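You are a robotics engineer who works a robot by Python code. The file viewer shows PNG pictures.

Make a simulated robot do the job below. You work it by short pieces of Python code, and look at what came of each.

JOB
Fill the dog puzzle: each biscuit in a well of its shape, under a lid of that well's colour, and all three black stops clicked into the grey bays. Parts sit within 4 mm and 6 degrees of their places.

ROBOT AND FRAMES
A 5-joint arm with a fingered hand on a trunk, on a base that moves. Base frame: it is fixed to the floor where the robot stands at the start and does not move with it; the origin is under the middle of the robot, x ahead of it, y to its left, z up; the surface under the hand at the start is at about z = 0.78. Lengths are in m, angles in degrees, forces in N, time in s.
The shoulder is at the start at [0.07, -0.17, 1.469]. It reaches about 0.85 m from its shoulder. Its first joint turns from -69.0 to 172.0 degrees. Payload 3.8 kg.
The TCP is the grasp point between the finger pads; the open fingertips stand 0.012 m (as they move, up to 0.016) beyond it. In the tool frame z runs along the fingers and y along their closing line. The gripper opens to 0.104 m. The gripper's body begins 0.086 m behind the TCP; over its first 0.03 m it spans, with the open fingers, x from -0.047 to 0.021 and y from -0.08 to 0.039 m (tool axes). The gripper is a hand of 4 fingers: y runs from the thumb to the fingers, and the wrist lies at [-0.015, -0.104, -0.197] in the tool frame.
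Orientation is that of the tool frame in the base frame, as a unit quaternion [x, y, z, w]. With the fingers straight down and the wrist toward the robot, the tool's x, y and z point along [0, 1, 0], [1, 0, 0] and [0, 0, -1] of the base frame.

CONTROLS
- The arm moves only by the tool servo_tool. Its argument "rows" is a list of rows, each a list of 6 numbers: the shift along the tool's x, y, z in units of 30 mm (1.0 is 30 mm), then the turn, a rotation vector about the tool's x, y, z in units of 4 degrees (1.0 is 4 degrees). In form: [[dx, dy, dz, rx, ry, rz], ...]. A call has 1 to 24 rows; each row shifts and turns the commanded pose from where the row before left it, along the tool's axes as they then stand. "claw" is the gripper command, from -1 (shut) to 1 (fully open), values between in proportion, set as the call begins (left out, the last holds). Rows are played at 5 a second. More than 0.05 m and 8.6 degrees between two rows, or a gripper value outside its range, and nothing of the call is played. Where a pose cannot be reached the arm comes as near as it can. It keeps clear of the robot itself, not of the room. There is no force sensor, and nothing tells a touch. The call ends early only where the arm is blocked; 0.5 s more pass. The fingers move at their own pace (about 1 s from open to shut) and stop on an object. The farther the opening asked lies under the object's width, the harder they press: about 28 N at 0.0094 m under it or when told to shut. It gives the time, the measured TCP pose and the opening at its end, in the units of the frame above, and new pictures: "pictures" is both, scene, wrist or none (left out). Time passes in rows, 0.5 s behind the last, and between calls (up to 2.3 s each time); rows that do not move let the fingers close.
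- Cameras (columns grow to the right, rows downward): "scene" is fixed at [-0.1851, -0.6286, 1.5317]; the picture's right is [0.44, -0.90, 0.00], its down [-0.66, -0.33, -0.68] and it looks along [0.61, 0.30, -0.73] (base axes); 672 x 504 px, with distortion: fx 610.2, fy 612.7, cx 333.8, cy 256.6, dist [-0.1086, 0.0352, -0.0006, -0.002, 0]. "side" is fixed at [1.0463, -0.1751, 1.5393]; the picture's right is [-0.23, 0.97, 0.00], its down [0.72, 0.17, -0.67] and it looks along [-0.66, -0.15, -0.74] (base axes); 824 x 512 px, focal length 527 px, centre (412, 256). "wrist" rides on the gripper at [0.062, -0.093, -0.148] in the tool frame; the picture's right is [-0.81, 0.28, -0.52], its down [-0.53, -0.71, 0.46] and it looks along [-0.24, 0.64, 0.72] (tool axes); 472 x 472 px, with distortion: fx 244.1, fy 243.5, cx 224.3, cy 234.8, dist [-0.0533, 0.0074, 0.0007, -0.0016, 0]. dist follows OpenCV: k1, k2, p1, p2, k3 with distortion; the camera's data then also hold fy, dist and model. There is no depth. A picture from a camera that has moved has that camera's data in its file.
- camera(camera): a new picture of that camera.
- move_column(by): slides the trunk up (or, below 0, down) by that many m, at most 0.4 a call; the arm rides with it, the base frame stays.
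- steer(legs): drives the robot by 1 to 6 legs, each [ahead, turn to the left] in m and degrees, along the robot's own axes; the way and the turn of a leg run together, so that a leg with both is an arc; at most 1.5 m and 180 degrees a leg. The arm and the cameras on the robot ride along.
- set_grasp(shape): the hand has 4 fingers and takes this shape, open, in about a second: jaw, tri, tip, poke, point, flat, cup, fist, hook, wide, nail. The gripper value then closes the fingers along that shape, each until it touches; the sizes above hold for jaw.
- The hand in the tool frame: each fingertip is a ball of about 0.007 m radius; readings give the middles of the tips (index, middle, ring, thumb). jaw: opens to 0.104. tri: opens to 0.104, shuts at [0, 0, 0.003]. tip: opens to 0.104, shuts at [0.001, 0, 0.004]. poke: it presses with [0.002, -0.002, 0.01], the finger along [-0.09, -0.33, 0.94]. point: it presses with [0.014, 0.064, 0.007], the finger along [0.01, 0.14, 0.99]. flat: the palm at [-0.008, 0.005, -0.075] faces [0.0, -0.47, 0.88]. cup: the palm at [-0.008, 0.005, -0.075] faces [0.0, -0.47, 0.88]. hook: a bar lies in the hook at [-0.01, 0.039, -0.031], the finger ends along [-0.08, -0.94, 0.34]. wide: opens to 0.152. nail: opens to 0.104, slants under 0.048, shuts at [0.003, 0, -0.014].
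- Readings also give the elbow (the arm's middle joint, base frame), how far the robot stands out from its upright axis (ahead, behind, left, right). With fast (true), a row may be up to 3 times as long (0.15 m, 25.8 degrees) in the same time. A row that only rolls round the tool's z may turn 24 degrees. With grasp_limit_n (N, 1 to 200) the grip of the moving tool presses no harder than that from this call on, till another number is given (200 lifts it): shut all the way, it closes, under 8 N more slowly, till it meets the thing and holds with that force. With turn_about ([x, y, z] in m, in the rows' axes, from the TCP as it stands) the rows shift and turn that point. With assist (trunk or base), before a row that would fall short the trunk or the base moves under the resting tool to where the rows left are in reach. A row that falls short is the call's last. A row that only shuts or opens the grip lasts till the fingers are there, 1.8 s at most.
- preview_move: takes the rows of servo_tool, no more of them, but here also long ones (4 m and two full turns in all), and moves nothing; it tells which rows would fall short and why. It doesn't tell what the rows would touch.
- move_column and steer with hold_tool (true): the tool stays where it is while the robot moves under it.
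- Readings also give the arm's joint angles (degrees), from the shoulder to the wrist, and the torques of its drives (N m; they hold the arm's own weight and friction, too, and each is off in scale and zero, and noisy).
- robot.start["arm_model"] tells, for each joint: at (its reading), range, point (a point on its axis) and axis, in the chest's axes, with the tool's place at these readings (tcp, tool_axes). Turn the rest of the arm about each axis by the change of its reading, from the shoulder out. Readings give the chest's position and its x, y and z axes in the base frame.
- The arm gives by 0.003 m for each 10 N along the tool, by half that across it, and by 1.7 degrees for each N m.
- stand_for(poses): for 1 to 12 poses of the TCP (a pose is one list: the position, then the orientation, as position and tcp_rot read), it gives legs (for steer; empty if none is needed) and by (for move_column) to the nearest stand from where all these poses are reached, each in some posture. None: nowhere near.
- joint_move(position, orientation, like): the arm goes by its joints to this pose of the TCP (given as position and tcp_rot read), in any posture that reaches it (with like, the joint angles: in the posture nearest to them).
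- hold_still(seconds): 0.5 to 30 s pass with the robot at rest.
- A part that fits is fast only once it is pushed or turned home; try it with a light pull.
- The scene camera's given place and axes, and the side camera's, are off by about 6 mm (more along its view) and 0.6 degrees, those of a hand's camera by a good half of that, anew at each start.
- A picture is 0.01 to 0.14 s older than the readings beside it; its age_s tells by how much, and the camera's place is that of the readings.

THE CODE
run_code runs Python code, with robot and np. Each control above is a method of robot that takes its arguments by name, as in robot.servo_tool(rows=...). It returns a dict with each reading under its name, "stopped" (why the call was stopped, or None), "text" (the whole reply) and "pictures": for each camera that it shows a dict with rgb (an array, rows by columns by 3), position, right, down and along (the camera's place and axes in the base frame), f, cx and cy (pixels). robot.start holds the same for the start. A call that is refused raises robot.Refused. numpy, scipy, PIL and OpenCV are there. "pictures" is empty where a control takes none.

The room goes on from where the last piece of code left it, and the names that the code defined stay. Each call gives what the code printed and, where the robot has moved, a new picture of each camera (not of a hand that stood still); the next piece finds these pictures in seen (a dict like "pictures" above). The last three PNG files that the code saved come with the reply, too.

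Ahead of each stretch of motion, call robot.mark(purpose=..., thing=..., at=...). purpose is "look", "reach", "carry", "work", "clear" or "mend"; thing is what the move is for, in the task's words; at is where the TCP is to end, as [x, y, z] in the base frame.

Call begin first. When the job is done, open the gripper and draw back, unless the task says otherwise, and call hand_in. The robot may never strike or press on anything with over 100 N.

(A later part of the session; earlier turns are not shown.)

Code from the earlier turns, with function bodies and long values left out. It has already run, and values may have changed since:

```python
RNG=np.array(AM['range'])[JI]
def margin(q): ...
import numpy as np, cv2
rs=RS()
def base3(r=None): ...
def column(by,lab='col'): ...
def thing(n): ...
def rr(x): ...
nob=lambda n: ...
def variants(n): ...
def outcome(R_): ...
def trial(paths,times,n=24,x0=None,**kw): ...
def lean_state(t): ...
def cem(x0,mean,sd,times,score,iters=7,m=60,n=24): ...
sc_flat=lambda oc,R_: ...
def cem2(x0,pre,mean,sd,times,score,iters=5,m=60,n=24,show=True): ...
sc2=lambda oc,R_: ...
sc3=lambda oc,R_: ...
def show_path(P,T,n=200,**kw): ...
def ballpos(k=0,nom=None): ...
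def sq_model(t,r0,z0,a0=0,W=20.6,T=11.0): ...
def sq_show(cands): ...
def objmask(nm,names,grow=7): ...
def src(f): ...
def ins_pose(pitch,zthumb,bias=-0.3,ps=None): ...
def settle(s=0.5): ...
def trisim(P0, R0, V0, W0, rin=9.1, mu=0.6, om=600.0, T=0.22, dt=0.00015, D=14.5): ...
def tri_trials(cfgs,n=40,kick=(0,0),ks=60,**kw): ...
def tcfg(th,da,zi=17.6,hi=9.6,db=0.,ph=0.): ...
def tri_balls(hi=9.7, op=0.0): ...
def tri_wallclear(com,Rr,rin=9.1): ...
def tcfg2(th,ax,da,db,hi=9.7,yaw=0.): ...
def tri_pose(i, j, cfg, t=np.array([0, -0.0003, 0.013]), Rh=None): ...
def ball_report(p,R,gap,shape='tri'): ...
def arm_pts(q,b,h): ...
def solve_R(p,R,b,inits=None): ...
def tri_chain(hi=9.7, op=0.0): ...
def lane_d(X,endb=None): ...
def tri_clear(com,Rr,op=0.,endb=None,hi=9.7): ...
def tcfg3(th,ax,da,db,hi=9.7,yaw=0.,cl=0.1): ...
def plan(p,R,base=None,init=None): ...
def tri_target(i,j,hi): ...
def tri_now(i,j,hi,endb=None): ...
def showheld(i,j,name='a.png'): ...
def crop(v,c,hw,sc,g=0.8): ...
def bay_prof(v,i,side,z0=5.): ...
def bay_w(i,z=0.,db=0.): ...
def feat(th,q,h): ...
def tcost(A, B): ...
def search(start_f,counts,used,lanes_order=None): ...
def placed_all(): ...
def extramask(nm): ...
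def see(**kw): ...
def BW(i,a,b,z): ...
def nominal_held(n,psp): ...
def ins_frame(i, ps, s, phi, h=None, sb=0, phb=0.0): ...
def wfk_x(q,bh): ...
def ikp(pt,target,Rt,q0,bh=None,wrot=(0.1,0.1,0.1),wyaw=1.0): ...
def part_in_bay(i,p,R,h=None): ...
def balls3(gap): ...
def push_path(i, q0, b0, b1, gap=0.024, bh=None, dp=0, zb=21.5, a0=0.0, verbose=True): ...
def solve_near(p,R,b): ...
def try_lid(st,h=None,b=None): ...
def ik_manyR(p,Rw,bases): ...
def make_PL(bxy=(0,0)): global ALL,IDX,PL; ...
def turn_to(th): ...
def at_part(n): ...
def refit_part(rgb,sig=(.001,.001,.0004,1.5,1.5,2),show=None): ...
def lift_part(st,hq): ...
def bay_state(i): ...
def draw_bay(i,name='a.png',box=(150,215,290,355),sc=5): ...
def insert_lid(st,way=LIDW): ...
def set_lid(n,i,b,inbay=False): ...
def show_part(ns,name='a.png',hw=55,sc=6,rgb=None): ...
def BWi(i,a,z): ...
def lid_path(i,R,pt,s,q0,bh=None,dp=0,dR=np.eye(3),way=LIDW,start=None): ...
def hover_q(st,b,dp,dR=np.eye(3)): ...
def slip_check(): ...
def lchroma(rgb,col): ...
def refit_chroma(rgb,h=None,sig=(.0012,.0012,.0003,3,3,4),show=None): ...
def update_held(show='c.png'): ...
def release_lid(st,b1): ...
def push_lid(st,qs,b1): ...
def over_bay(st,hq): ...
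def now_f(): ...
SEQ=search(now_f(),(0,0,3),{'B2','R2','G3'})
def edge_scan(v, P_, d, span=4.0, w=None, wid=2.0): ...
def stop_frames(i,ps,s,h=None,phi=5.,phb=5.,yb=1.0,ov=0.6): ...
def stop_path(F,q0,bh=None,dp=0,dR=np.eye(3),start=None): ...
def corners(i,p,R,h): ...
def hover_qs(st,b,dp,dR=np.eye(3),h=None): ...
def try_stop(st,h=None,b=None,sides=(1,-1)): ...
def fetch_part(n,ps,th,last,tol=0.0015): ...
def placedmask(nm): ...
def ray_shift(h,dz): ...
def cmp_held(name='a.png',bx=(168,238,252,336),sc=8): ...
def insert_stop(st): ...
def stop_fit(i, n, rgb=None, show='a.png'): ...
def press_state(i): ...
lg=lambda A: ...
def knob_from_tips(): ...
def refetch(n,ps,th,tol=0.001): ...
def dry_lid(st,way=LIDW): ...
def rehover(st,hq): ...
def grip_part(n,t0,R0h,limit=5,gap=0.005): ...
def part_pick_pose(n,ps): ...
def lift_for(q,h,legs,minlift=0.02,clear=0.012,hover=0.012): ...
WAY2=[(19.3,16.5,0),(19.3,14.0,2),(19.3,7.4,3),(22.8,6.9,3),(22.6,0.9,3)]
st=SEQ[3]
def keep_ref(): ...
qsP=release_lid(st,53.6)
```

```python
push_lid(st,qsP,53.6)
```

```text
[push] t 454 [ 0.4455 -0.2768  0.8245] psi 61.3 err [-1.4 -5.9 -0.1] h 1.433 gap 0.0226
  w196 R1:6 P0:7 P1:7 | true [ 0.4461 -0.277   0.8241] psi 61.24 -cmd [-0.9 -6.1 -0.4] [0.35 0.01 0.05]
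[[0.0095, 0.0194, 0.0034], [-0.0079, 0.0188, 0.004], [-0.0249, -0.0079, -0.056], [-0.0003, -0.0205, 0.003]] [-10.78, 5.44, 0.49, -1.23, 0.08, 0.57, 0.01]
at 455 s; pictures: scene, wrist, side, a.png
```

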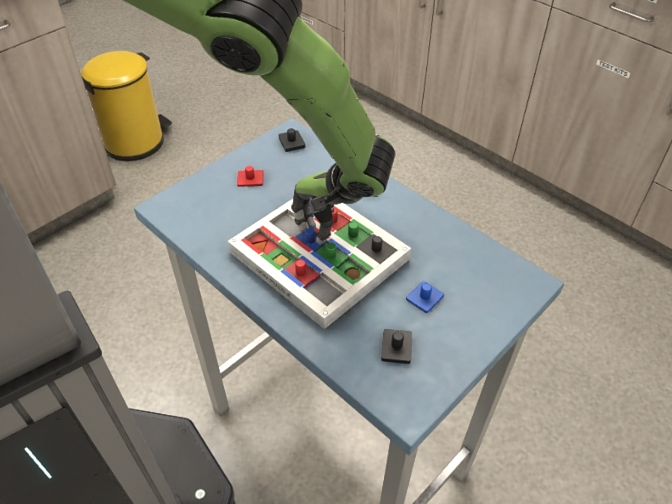

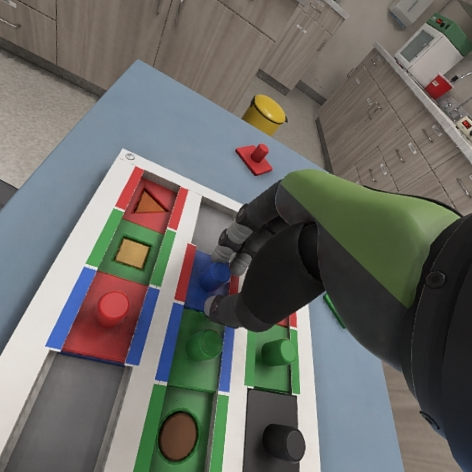

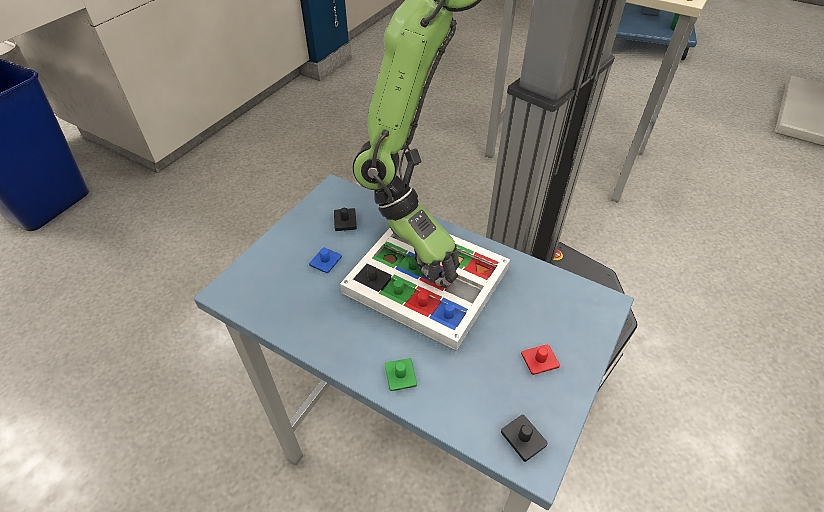

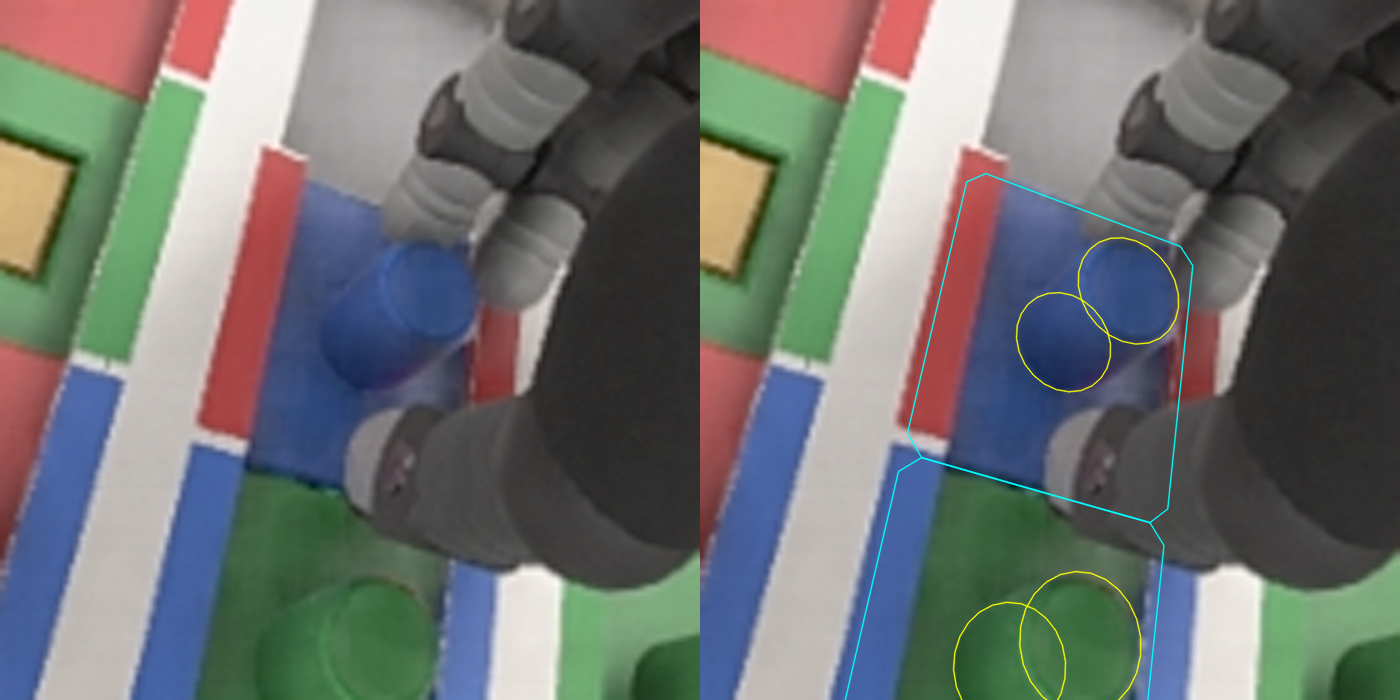

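```python
st=SEQ[4]; print(st); rs.dp0=np.array([-0.0008,-0.0061,-0.0003]); try_lid(st,None,base3())
t0,R0h=fetch_part(st['n'],st['psp'],st['thp'],thing('B1'),tol=0.001)
```

```text
{'n': 'G2', 'lane': 0, 'thp': np.float64(62.5), 'psp': np.float64(13.1788108063393), 'th': np.float64(62.5), 'ps': np.int64(60), 's': 1}
side 1 h 1.418 margin 3.9 [[0.6, 9.7, 0.1], [0.0, 8.0, 0.0], [-0.1, 7.7, -0.0], [-0.5, 6.6, -0.0]]
push with thumb ball z 21.5..22.1, over top >2.5, others >8.4, lean <8.3, margin 5.2, xy err 0.00
-1 no ik
G2 clearance [(50.2, 'P'), (70.4, 'B2')]
[col] t 456 [ 0.4452 -0.2783  0.8592] psi 61.5 err [-1.7 -7.4 -0.4] h 1.468 gap 0.0226
[swing] t 458 [ 0.6325 -0.2917  0.8707] psi 12.9 err [-1.3 -7.4 -1.6] h 1.468 gap 0.0302
  w197 K1:6 G2:7 P2:6 | true [ 0.6318 -0.2921  0.8725] psi 12.97 -cmd [-1.9 -7.8  0.2] [-0.17 -0.38 -0.21]
part check (array([-0.23, -0.57, -0.  ]), array([0.12, 0.12, 0.  ]), 1)
correction mm [1.15 1.75] deg 0.20
[centre] t 459 [ 0.6339 -0.2895  0.875 ] psi 13.1 err [-1. -7. -1.] h 1.468 gap 0.0302
[col] t 460 [ 0.6331 -0.2896  0.8076] psi 13.1 err [-1.8 -7.1  1.6] h 1.398 gap 0.0302
  w198 K1:6 G2:8 P2:5 | true [ 0.6328 -0.2906  0.8084] psi 12.98 -cmd [-2.1 -8.   2.5] [-0.02 -0.48 -0.41]
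part in tool [ 0.1  1.9 26.5] 0.0302
at 461 s; pictures: scene, wrist, side, a.png
```

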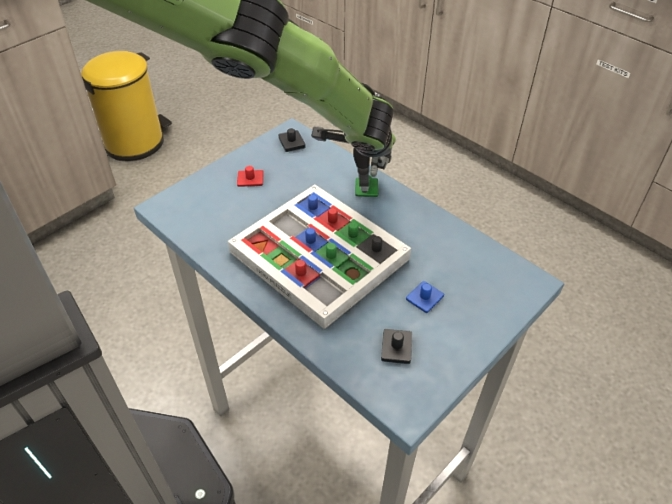

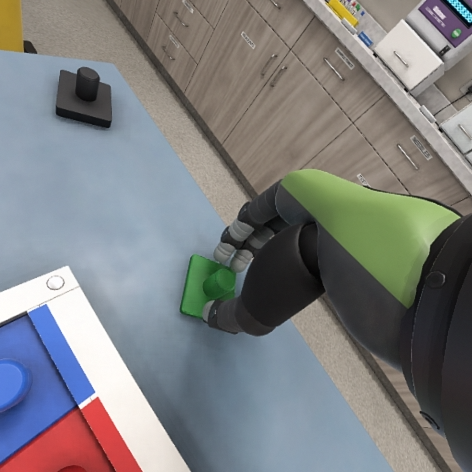

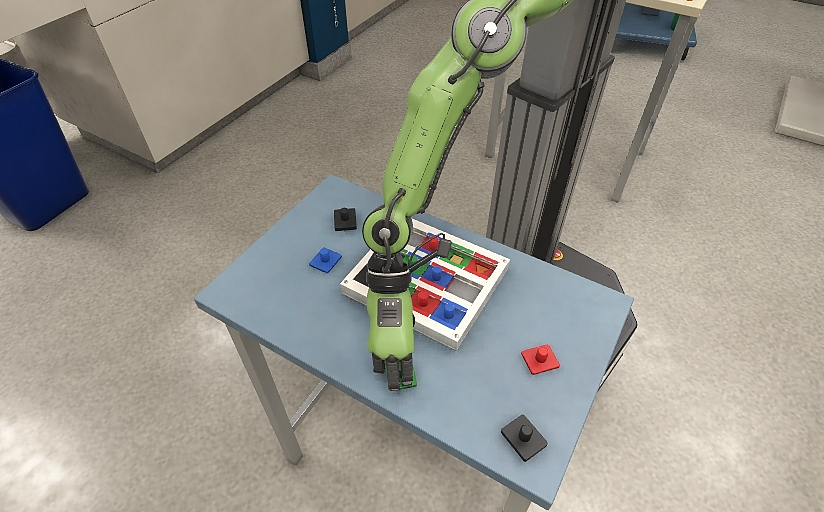

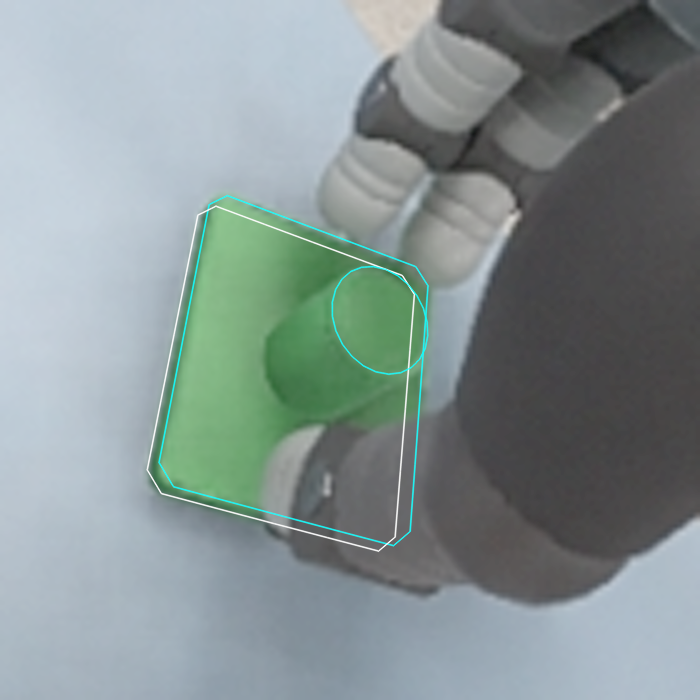

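```python
column(-0.0015); t0,R0h=at_part(st['n'])
good=grip_part(st['n'],t0,R0h); try_lid(st,rs.held,base3())
if good:
    ok=lift_part(st,hover_q); print(ok,rs.r['fingertips'],rs.r['finger_gap']); refit_chroma(rs.rgb_l,show='c.png')
```

```text
[col] t 461 [ 0.6342 -0.2896  0.8056] psi 13.1 err [-0.7 -7.1  0.6] h 1.397 gap 0.0302
  w199 K1:6 G2:8 P2:6 | true [ 0.6328 -0.2906  0.808 ] psi 13.07 -cmd [-2.1 -8.1  3. ] [-0.07 -0.22 -0.32]
part in tool [ 0.1  2.1 26. ] 0.0302
[grip] t 463 [ 0.6339 -0.2895  0.8056] psi 13.1 err [-1.  -7.   0.6] h 1.397 gap 0.0088
[0.0081, 0.0117, 0.0036] [-0.0085, 0.0117, 0.0043] [0.0004, -0.0138, 0.0027]
knob from tips [-0.2  0.3 14.1]
held lid t mm [-0.42  1.42 25.81] change [-0.35  0.56 -0.18] [-0.66  0.39  2.47] sd [0.22 0.23 0.28] [0.36 0.38 0.17] rms 5.6
fingers have travel to spare: False
side 1 h 1.413 margin 1.8 [[0.5, 9.7, 0.0], [0.0, 8.0, 0.0], [-0.1, 7.7, -0.0], [-0.4, 6.6, -0.0]]
push with thumb ball z 21.5..22.2, over top >2.5, others >8.5, lean <7.9, margin 3.7, xy err 0.00
side -1 h 1.483 margin 1.3 [[1.2, -8.0, -0.1], [-0.4, -8.1, 0.0], [-0.2, -8.0, 0.0], [-1.3, -8.2, 0.1]]
push with thumb ball z 21.4..23.4, over top >2.4, others >8.3, lean <8.7, margin 6.2, xy err 0.01
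at 463 s; pictures: scene, wrist, side, a.png
```

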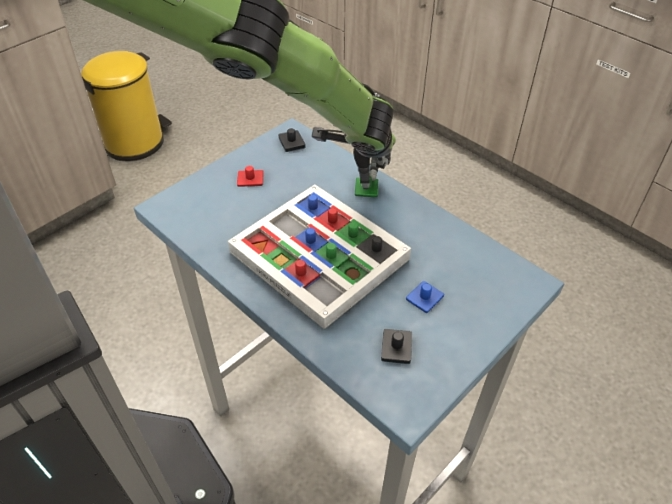

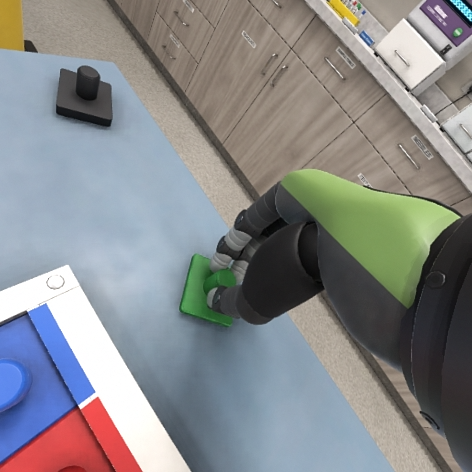

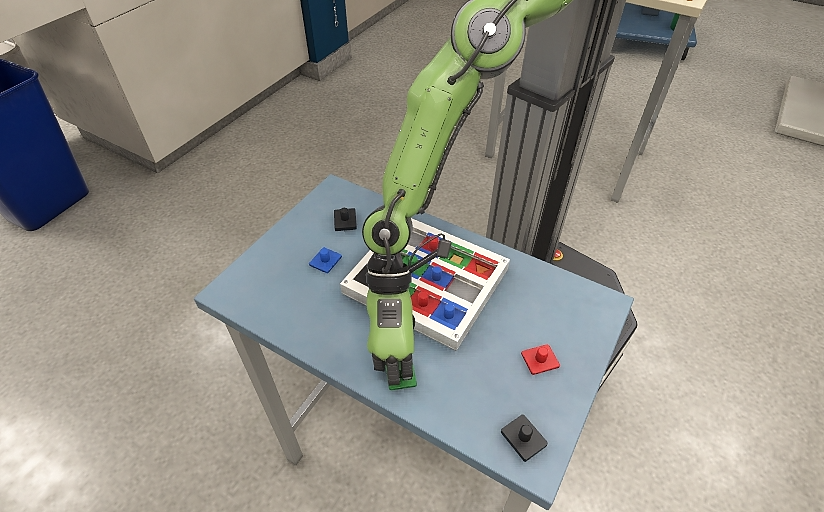

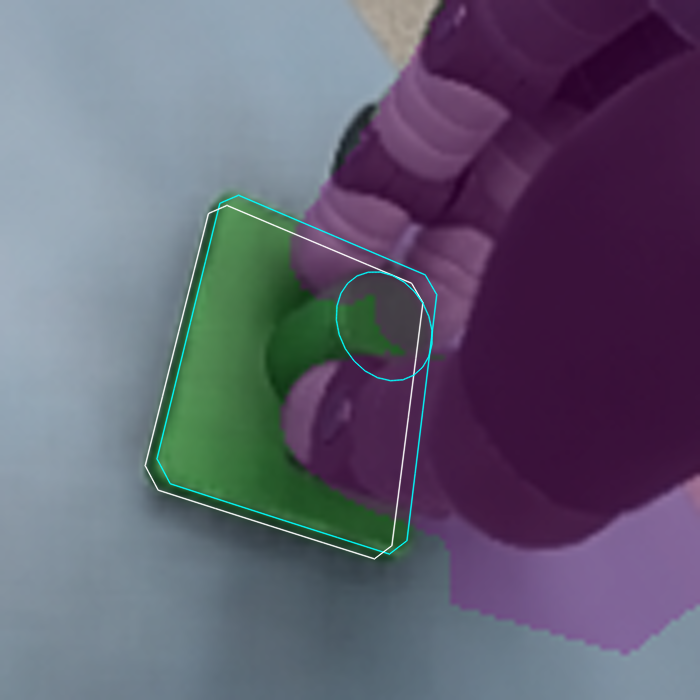

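```python
b=base3(); print(RNG)
for th in (62.6,60,57.5,55):
    print('th',th); bb=(b[0],b[1],th)
    try_lid(st,rs.held,bb); print(np.round(hover_q(st,bb,rs.dp0)[0],1))
    s2=SEQ[5]
    try: q,h=plan(part_pick_pose(s2['n'],s2['psp'])-rs.dp0,s2['psp'],bb); print('  next pick',np.round(q,1),round(h,3),round(margin(q),1))
    except Exception as e: print('  next pick',e)
```

```text
[[ -66.  170.]
 [ -23.  147.]
 [   2.  144.]
 [-115.  115.]
 [-172.  172.]]
th 62.6
side 1 h 1.413 margin 1.8 [[0.5, 9.7, 0.0], [0.0, 8.0, 0.0], [-0.1, 7.7, -0.0], [-0.4, 6.6, -0.0]]
push with thumb ball z 21.5..22.2, over top >2.5, others >8.5, lean <7.9, margin 3.7, xy err 0.00
side -1 h 1.483 margin 1.5 [[1.2, -8.0, -0.1], [-0.4, -8.1, 0.0], [-0.2, -8.0, 0.0], [-1.3, -8.2, 0.1]]
push with thumb ball z 21.4..23.4, over top >2.4, others >8.3, lean <8.7, margin 6.2, xy err 0.01
[-64.3  38.2  43.5  58.8  43.3]
  next pick [-59.3  70.1  76.4  26.6  53. ] 1.336 6.7
th 60
side 1 h 1.411 margin 0.4 [[0.5, 9.8, 0.0], [0.0, 8.0, 0.0], [-0.1, 7.6, -0.0], [-0.4, 6.5, -0.0]]
push with thumb ball z 21.5..22.2, over top >2.5, others >8.5, lean <7.5, margin 2.8, xy err 0.00
side -1 h 1.490 margin 14.6 [[1.1, -7.1, -0.1], [-0.4, -8.3, 0.0], [-0.2, -8.1, 0.0], [-1.2, -8.8, 0.1]]
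push with thumb ball z 21.5..23.0, over top >2.4, others >8.4, lean <9.9, margin 8.9, xy err 0.01
[-65.6  40.9  48.1  55.9  43.7]
  next pick [-59.4  73.5  79.3  25.   54.2] 1.326 6.6
th 57.5
1 no ik
side -1 h 1.490 margin 18.5 [[0.6, -6.8, -0.0], [-0.2, -8.4, 0.0], [-0.1, -8.2, 0.0], [-0.8, -9.1, 0.0]]
push with thumb ball z 21.5..22.4, over top >2.5, others >8.4, lean <10.1, margin 16.8, xy err 0.00
Traceback (most recent call last):
  File "code285", line 4, in <module>
    try_lid(st,rs.held,bb); print(np.round(hover_q(st,bb,rs.dp0)[0],1))
                                           ~~~~~~~^^^^^^^^^^^^^^
  File "code219", line 11, in hover_q
    i,s=st['lane'],st['s']; R,pt=ins_frame(i,st['ps'],s,8.); R=dR.T@R; x=solve_near(BWi(i,s*21.8,8)-dp-R@pt,R,b); assert x is not None,'no ik'
                                                                                                                         ^^^^^^^^^^^^^
AssertionError: no ik
at 463 s; pictures: none, as the robot has not moved
```

```python
rs.dp0=np.array([-0.0013,-0.0055,-0.001])
ok=lift_part(st,hover_q); print(ok,rs.r['fingertips'],rs.r['finger_gap']); refit_chroma(rs.rgb_l,show='c.png')
```

```text
lift 0.076 to 1.473 clear (np.float64(0.012673127549566888), 'R2')
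[col] t 464 [ 0.6342 -0.2894  0.8815] psi 13.1 err [-0.7 -6.9  0.5] h 1.473 gap 0.0093
held lid t mm [-0.6   1.25 24.88] change [ 0.38 -0.18 -0.91] [-0.01 -1.53 -0.76] sd [0.21 0.2  0.26] [0.34 0.36 0.14] rms 5.9
True [[0.0081, 0.0117, 0.0036], [-0.0085, 0.0117, 0.0043], [-0.0246, -0.0058, -0.0633], [0.0004, -0.0138, 0.0027]] 0.0093
held lid t mm [-0.68  1.08 24.62] change [-0.07 -0.35 -0.25] [-0.48 -0.05 -0.22] sd [0.23 0.21 0.25] [0.33 0.42 0.14] rms 8.4
at 464 s; pictures: scene, wrist, side, b.png, c.png
```

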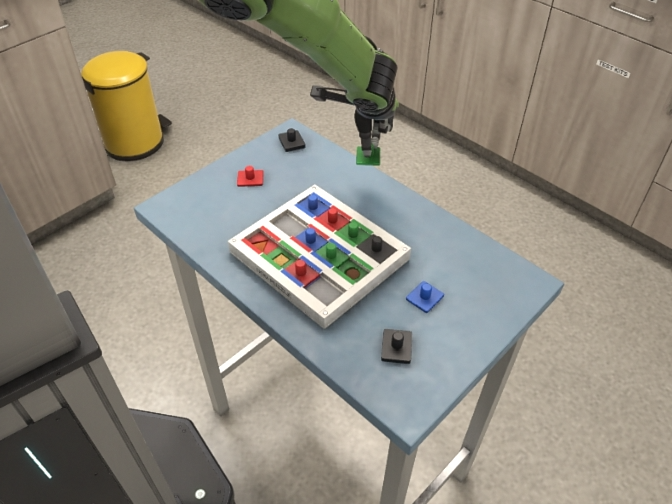

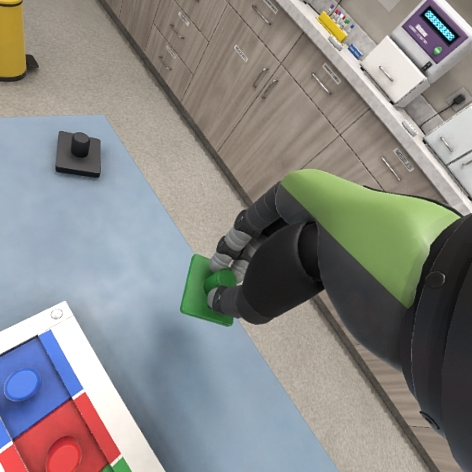

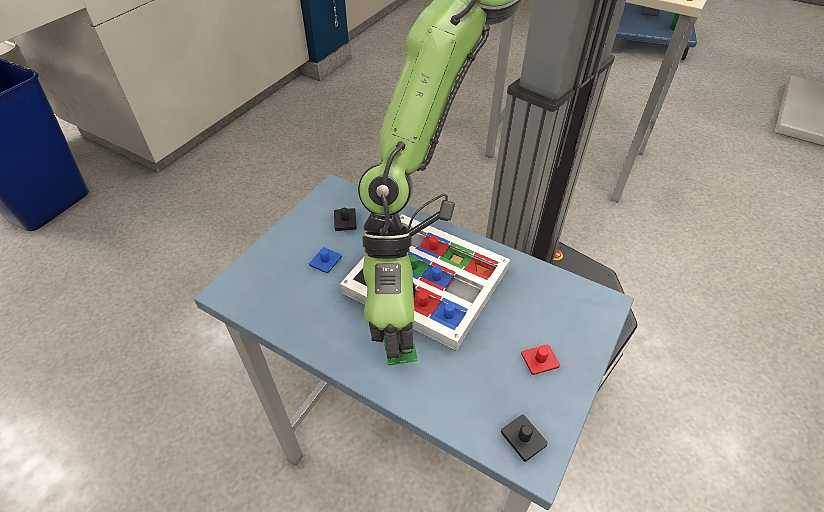

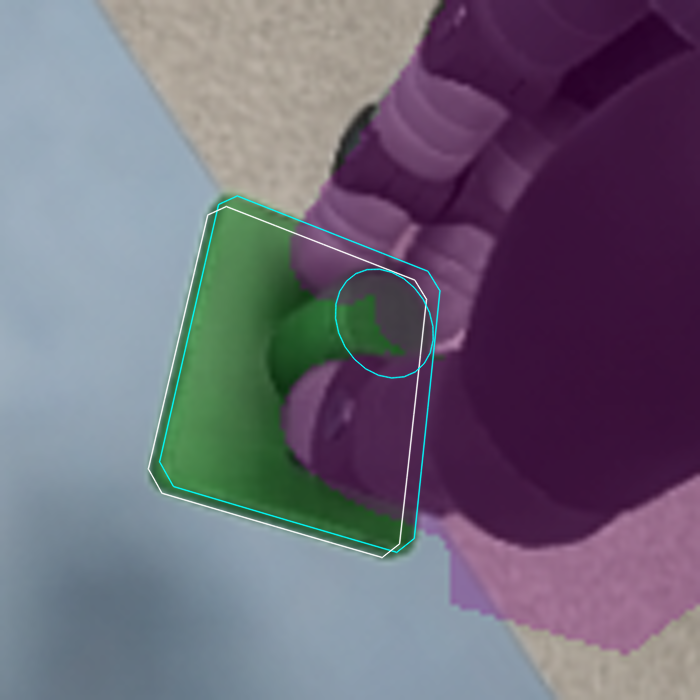

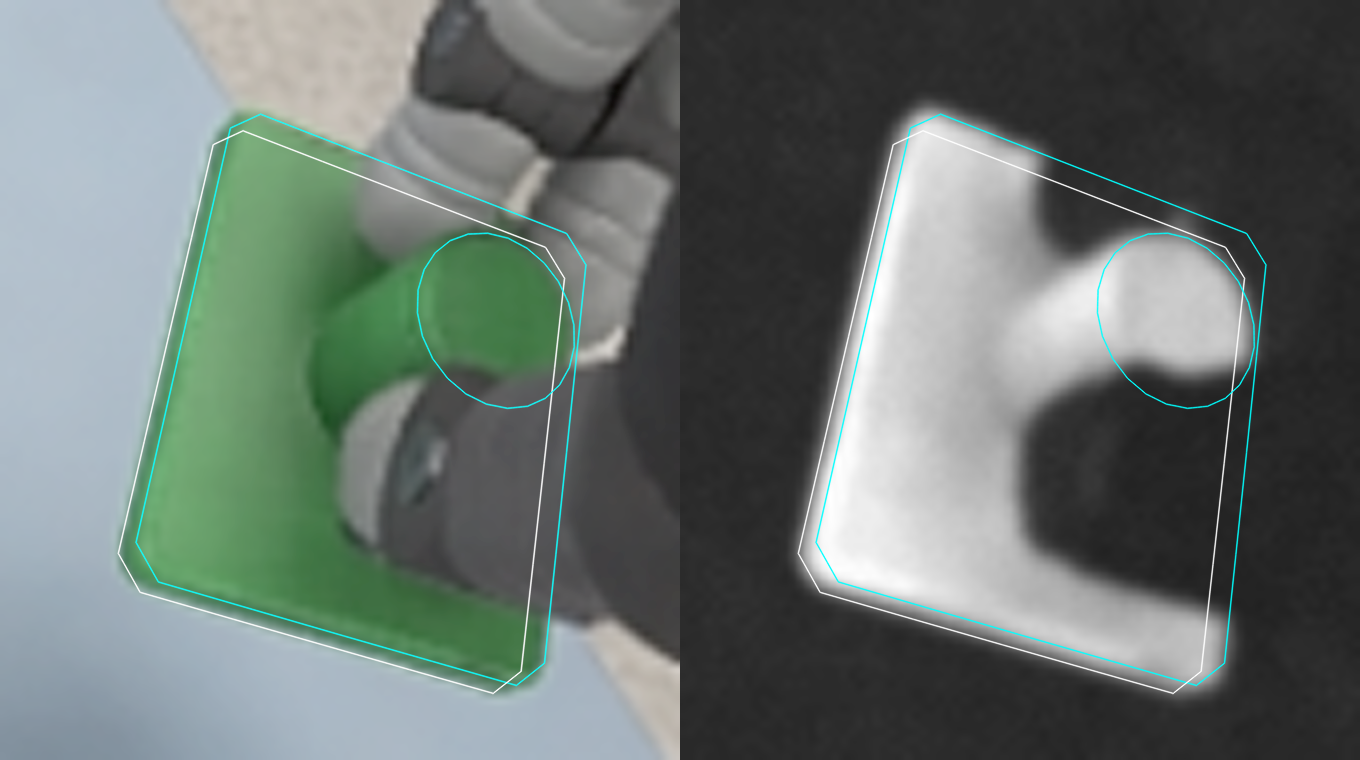

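```python
try_lid(st,rs.held,base3())
over_bay(st,hover_q); dry_lid(st); print(rs.r['fingertips'],rs.r['finger_gap'])
```

```text
side 1 h 1.407 margin 1.1 [[0.5, 9.7, 0.0], [0.0, 8.0, 0.0], [-0.1, 7.7, -0.0], [-0.4, 6.6, -0.0]]
push with thumb ball z 21.5..22.2, over top >2.5, others >8.5, lean <9.4, margin 3.0, xy err 0.00
side -1 h 1.480 margin 5.4 [[1.2, -7.8, -0.1], [-0.4, -8.1, 0.0], [-0.2, -8.1, 0.0], [-1.3, -8.4, 0.1]]
push with thumb ball z 21.4..23.0, over top >2.4, others >8.4, lean <7.6, margin 6.8, xy err 0.01
[swing] t 467 [ 0.3549 -0.3475  0.9067] psi 61.5 err [-1.1 -6.5 -0.8] h 1.473 gap 0.0108
  w200 R1:7 B3:6 P0:7 P1:6 | true [ 0.3544 -0.3476  0.9068] psi 61.56 -cmd [-1.6 -6.6 -0.6] [ 0.38 -0.55 -0.32]
off [-0.3 -1.1  0.4] trunk off nominal 1.9
[col] t 468 [ 0.3544 -0.3459  0.8444] psi 61.5 err [-1.6 -4.9 -1.1] h 1.411 gap 0.0108
  w201 R1:7 P0:9 | true [ 0.3554 -0.3466  0.844 ] psi 61.52 -cmd [-0.7 -5.6 -1.4] [ 0.65 -0.28 -0.36]
held lid t mm [-0.75  1.2  24.81] change [-0.13 -0.2  -0.06] [-0.4  -0.08 -0.21] sd [0.23 0.21 0.14] [0.34 0.45 0.15] rms 9.3
held lid t mm [-0.8   0.49 24.72] change [ 0.42 -0.18 -0.09] [ 1.52 -1.35 -1.43] sd [0.21 0.19 0.14] [0.31 0.34 0.14] rms 8.6
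moved in grip [-0.05 -0.7  -0.09] [ 1.52 -1.35 -1.43]
part in bay (across, along, up) [-1.61 -1.13 20.23] rot [-0.34  8.62  1.36]
0 [[-1.6, -1.1, 20.2], [-0.3, 8.6, 1.4]] [[19.2, 26.6, 16.9], [20.5, -27.9, 17.1], [-23.7, 25.6, 23.4], [-22.4, -28.9, 23.6]]
1 [[-1.7, -0.5, 18.0], [0.3, 8.9, 0.0]] [[19.7, 26.8, 14.8], [19.7, -27.7, 14.5], [-23.2, 26.8, 21.4], [-23.2, -27.8, 21.2]]
2 [[-1.9, -0.5, 15.4], [0.1, 8.4, 0.0]] [[19.6, 26.8, 12.3], [19.6, -27.8, 12.2], [-23.4, 26.8, 18.7], [-23.4, -27.8, 18.5]]
4 [[-2.3, -0.6, 10.3], [-0.1, 7.6, -0.0]] [[19.2, 26.7, 7.4], [19.2, -27.8, 7.5], [-23.8, 26.7, 13.1], [-23.8, -27.8, 13.3]]
7 [[1.2, -0.6, 9.7], [-0.3, 7.2, -0.0]] [[22.7, 26.7, 6.8], [22.7, -27.8, 7.1], [-20.3, 26.7, 12.3], [-20.3, -27.8, 12.5]]
10 [[1.0, -0.5, 3.3], [-0.6, 6.2, -0.1]] [[22.6, 26.7, 0.7], [22.5, -27.9, 1.2], [-20.6, 26.8, 5.3], [-20.6, -27.8, 5.9]]
margin 1.1
best trunk 1.408 now 1.411
[[0.0081, 0.0117, 0.0036], [-0.0081, 0.0134, 0.0037], [-0.0248, -0.0051, -0.0639], [-0.0014, -0.0136, 0.0025]] 0.0112
at 469 s; pictures: scene, wrist, side, c.png, a.png
```

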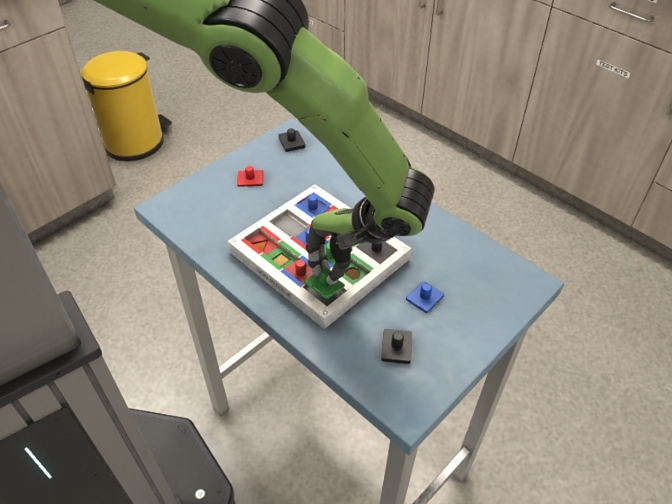

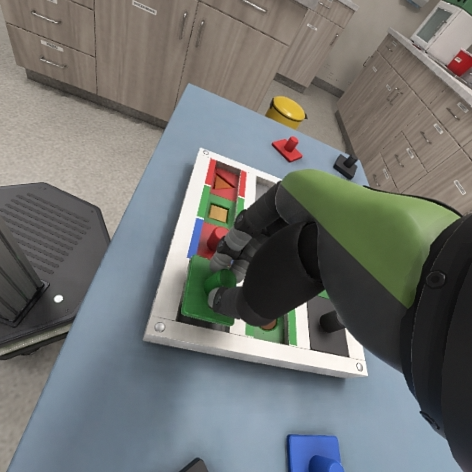

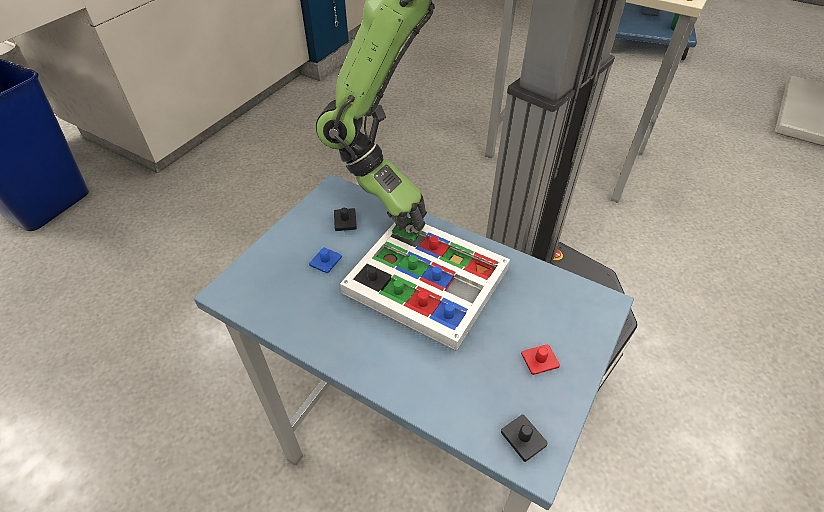

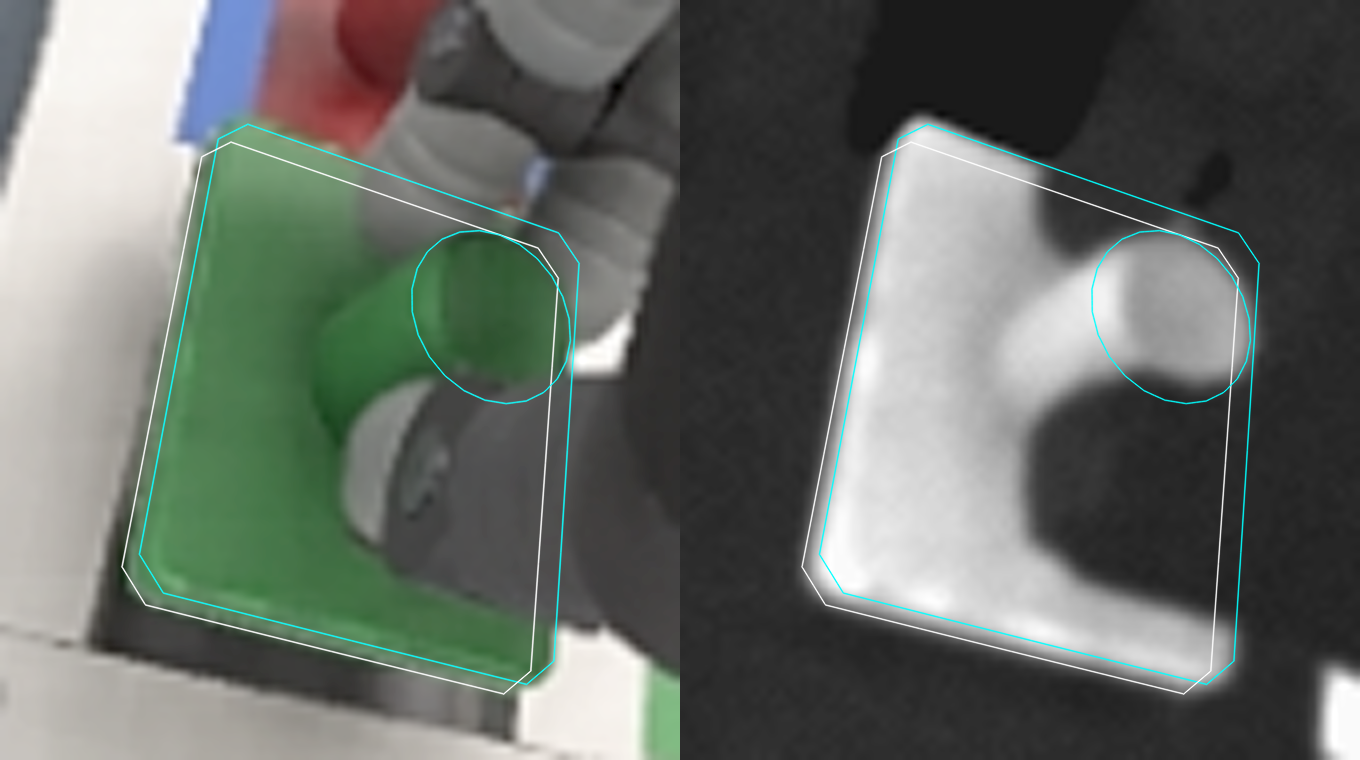

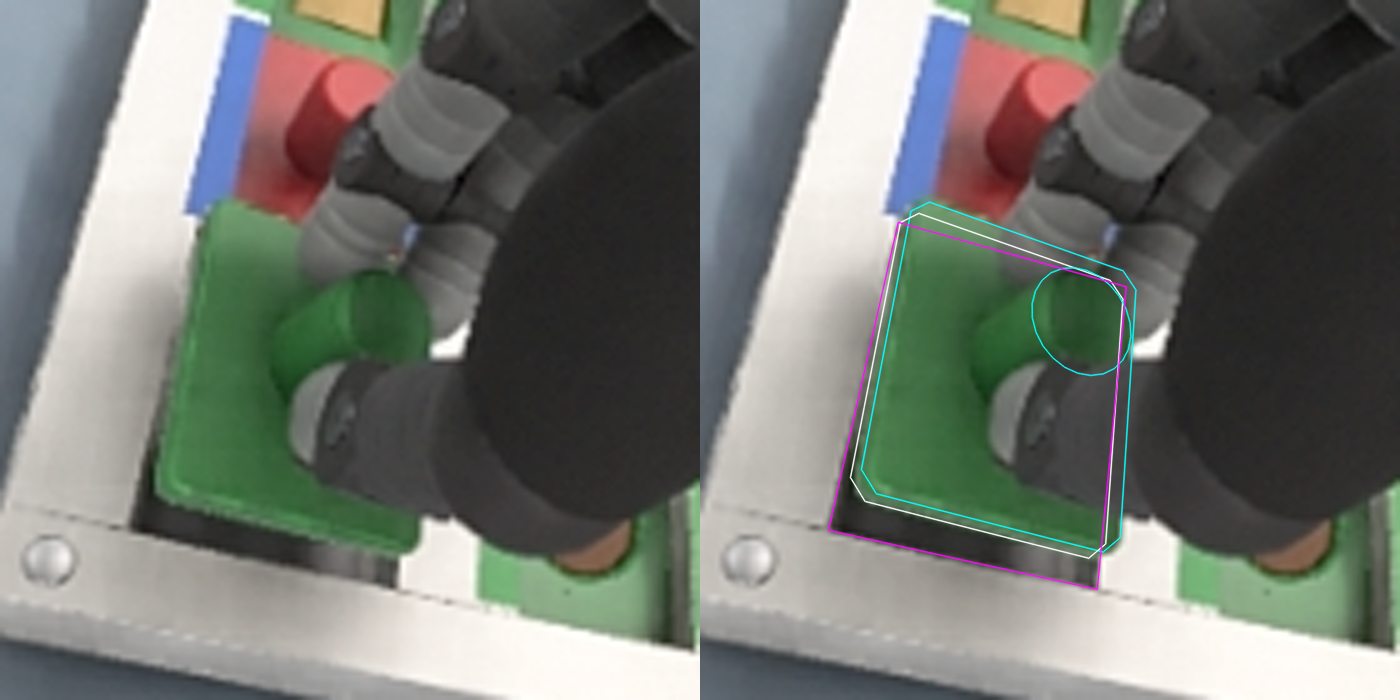

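```python
insert_lid(st)
```

```text
[[-2.3, -0.6, 10.3], [-0.1, 7.6, -0.0]] [[1.2, -0.6, 9.7], [-0.3, 7.2, -0.0]] [[1.0, -0.5, 3.3], [-0.6, 6.2, -0.1]] margin 1.1
[insert] t 471 [ 0.3561 -0.3463  0.8286] psi 60.5 err [-1.6 -5.4 -0.1] h 1.411 gap 0.0113
  w202 R1:6 P0:8 | true [ 0.3569 -0.3471  0.8276] psi 60.42 -cmd [-0.8 -6.2 -1.1] [ 0.82  0.06 -0.02]
part in bay (across, along, up) [ 0.92 -1.14  3.67] rot [-0.54  6.56  0.28]
[[0.0081, 0.0117, 0.0036], [-0.0081, 0.0134, 0.0037], [-0.0248, -0.0051, -0.0639], [0.0001, -0.0138, 0.003]] [-14.17, 3.79, 0.52, -1.37, 0.11, 0.47, 0.0]
at 471 s; pictures: scene, wrist, side, a.png
```

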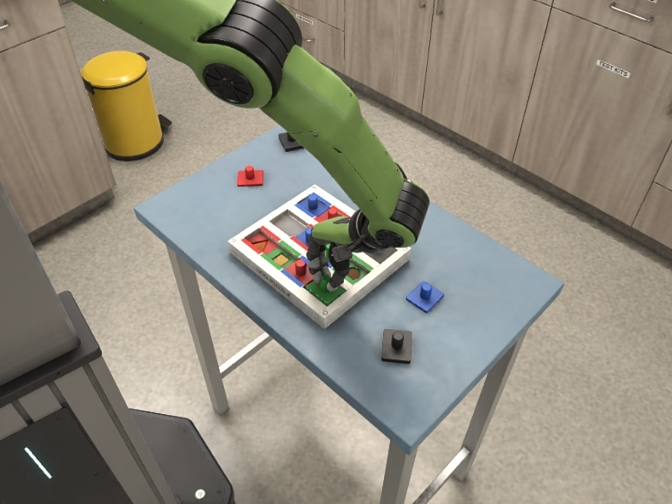

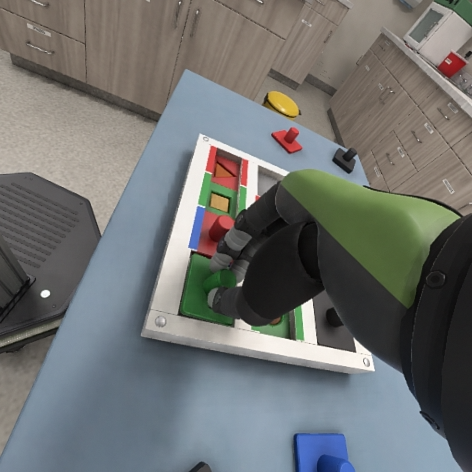

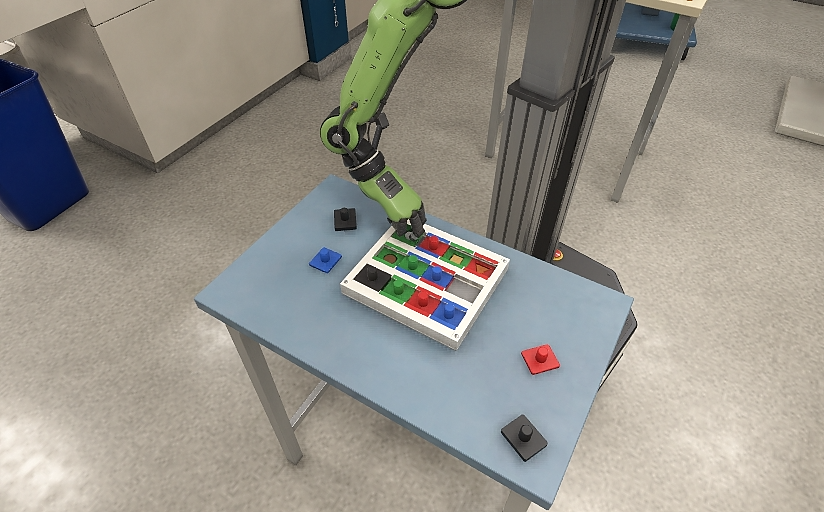

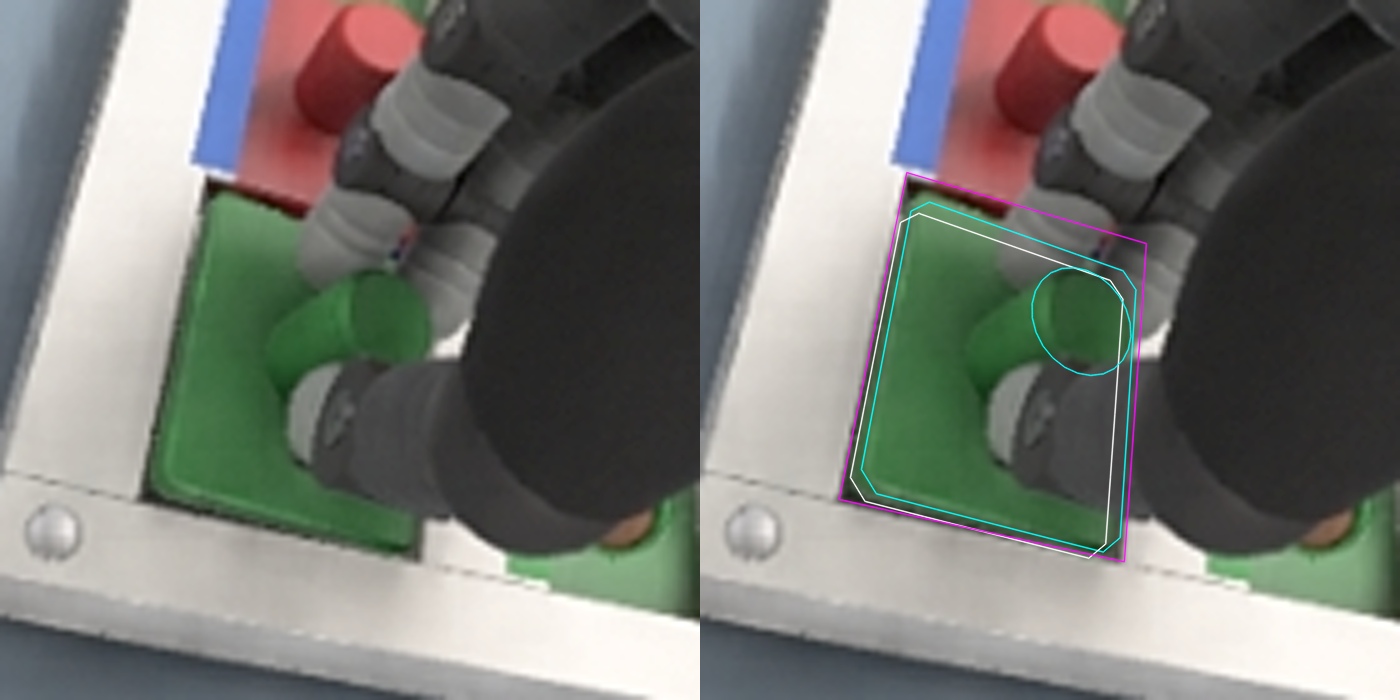

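```python
qsP=release_lid(st,54)
```

```text
push with thumb ball z 21.5..22.2, over top >2.5, others >8.4, lean <10.0, margin 3.5, xy err 0.00
[release] t 472 [ 0.3566 -0.3451  0.8264] psi 60.7 err [-2.3 -7.4  0.5] h 1.411 gap 0.0211
  w203 R1:6 P0:8 | true [ 0.3576 -0.3438  0.8253] psi 60.80 -cmd [-1.3 -6.2 -0.7] [ 0.2  -0.1  -0.15]
at 472 s; pictures: scene, wrist, side, a.png
```

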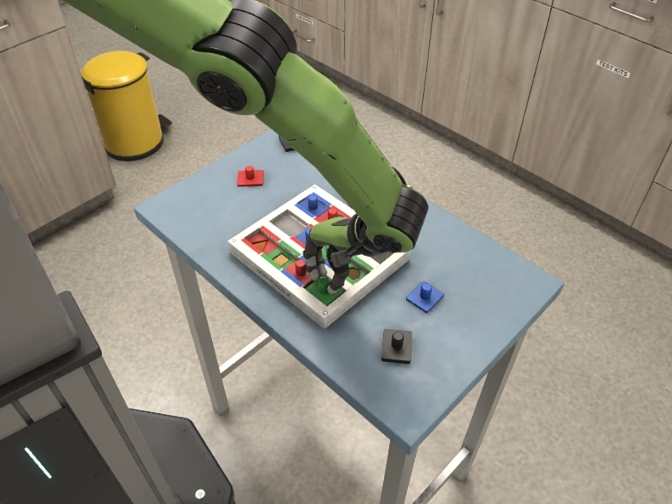

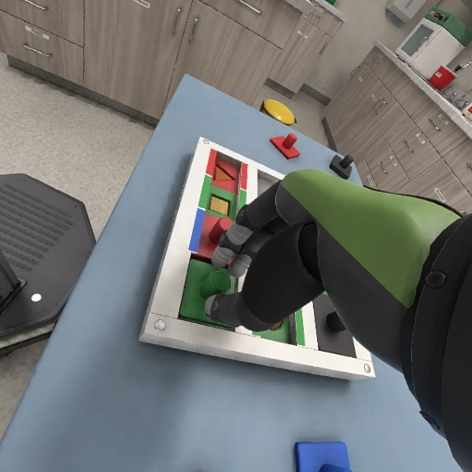

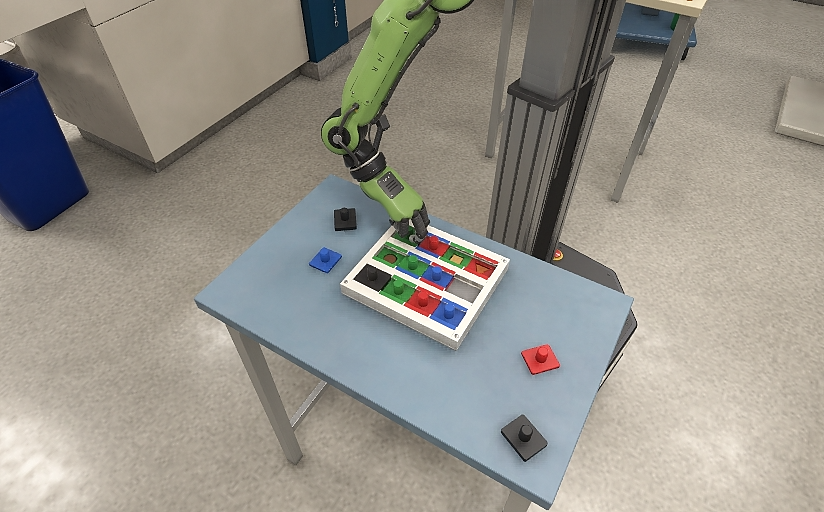

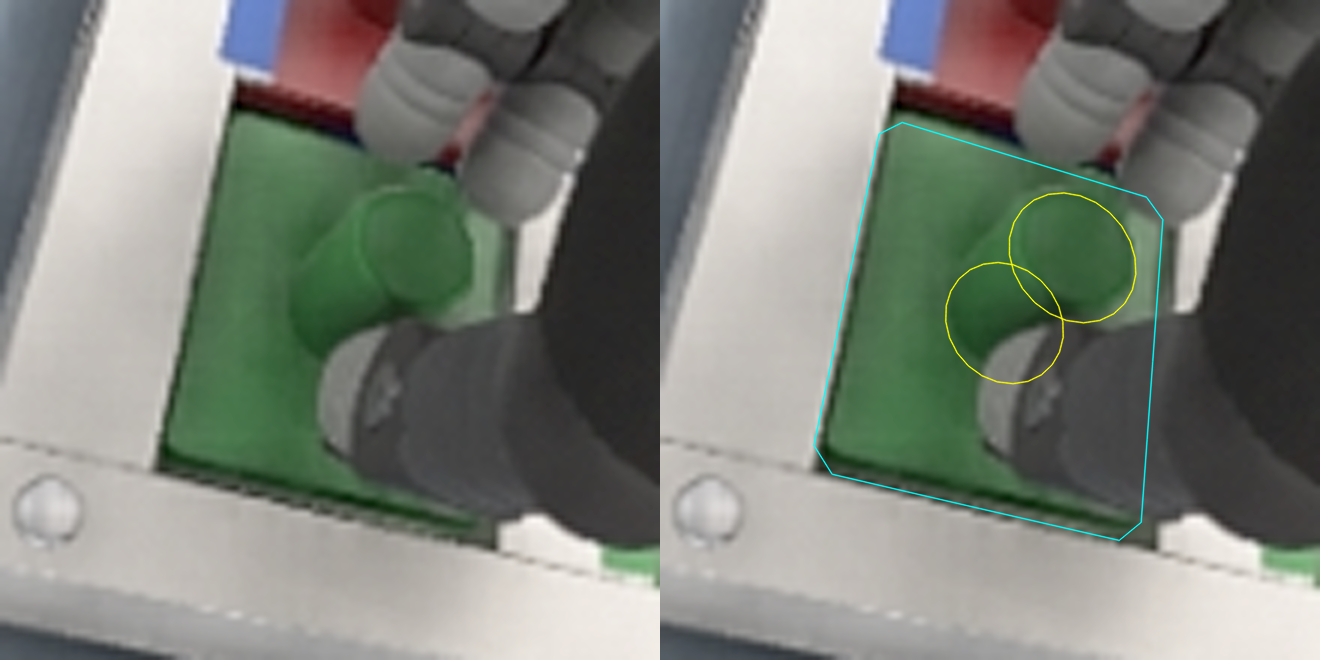

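```python
push_lid(st,qsP,54.5)
```

```text
[push] t 475 [ 0.3738 -0.2905  0.826 ] psi 64.7 err [-1.1 -6.8  0.3] h 1.411 gap 0.0223
  w204 P0:9 P1:7 | true [ 0.3739 -0.2906  0.8256] psi 64.72 -cmd [-1.  -6.9 -0.1] [ 0.27 -0.32 -0.29]
[[0.0096, 0.0191, 0.0047], [-0.008, 0.0191, 0.0036], [-0.0249, -0.0072, -0.0557], [-0.0001, -0.0205, 0.0027]] [-11.55, 3.88, 0.51, -0.95, 0.05, 0.53, 0.09]
at 475 s; pictures: scene, wrist, side, a.png
```

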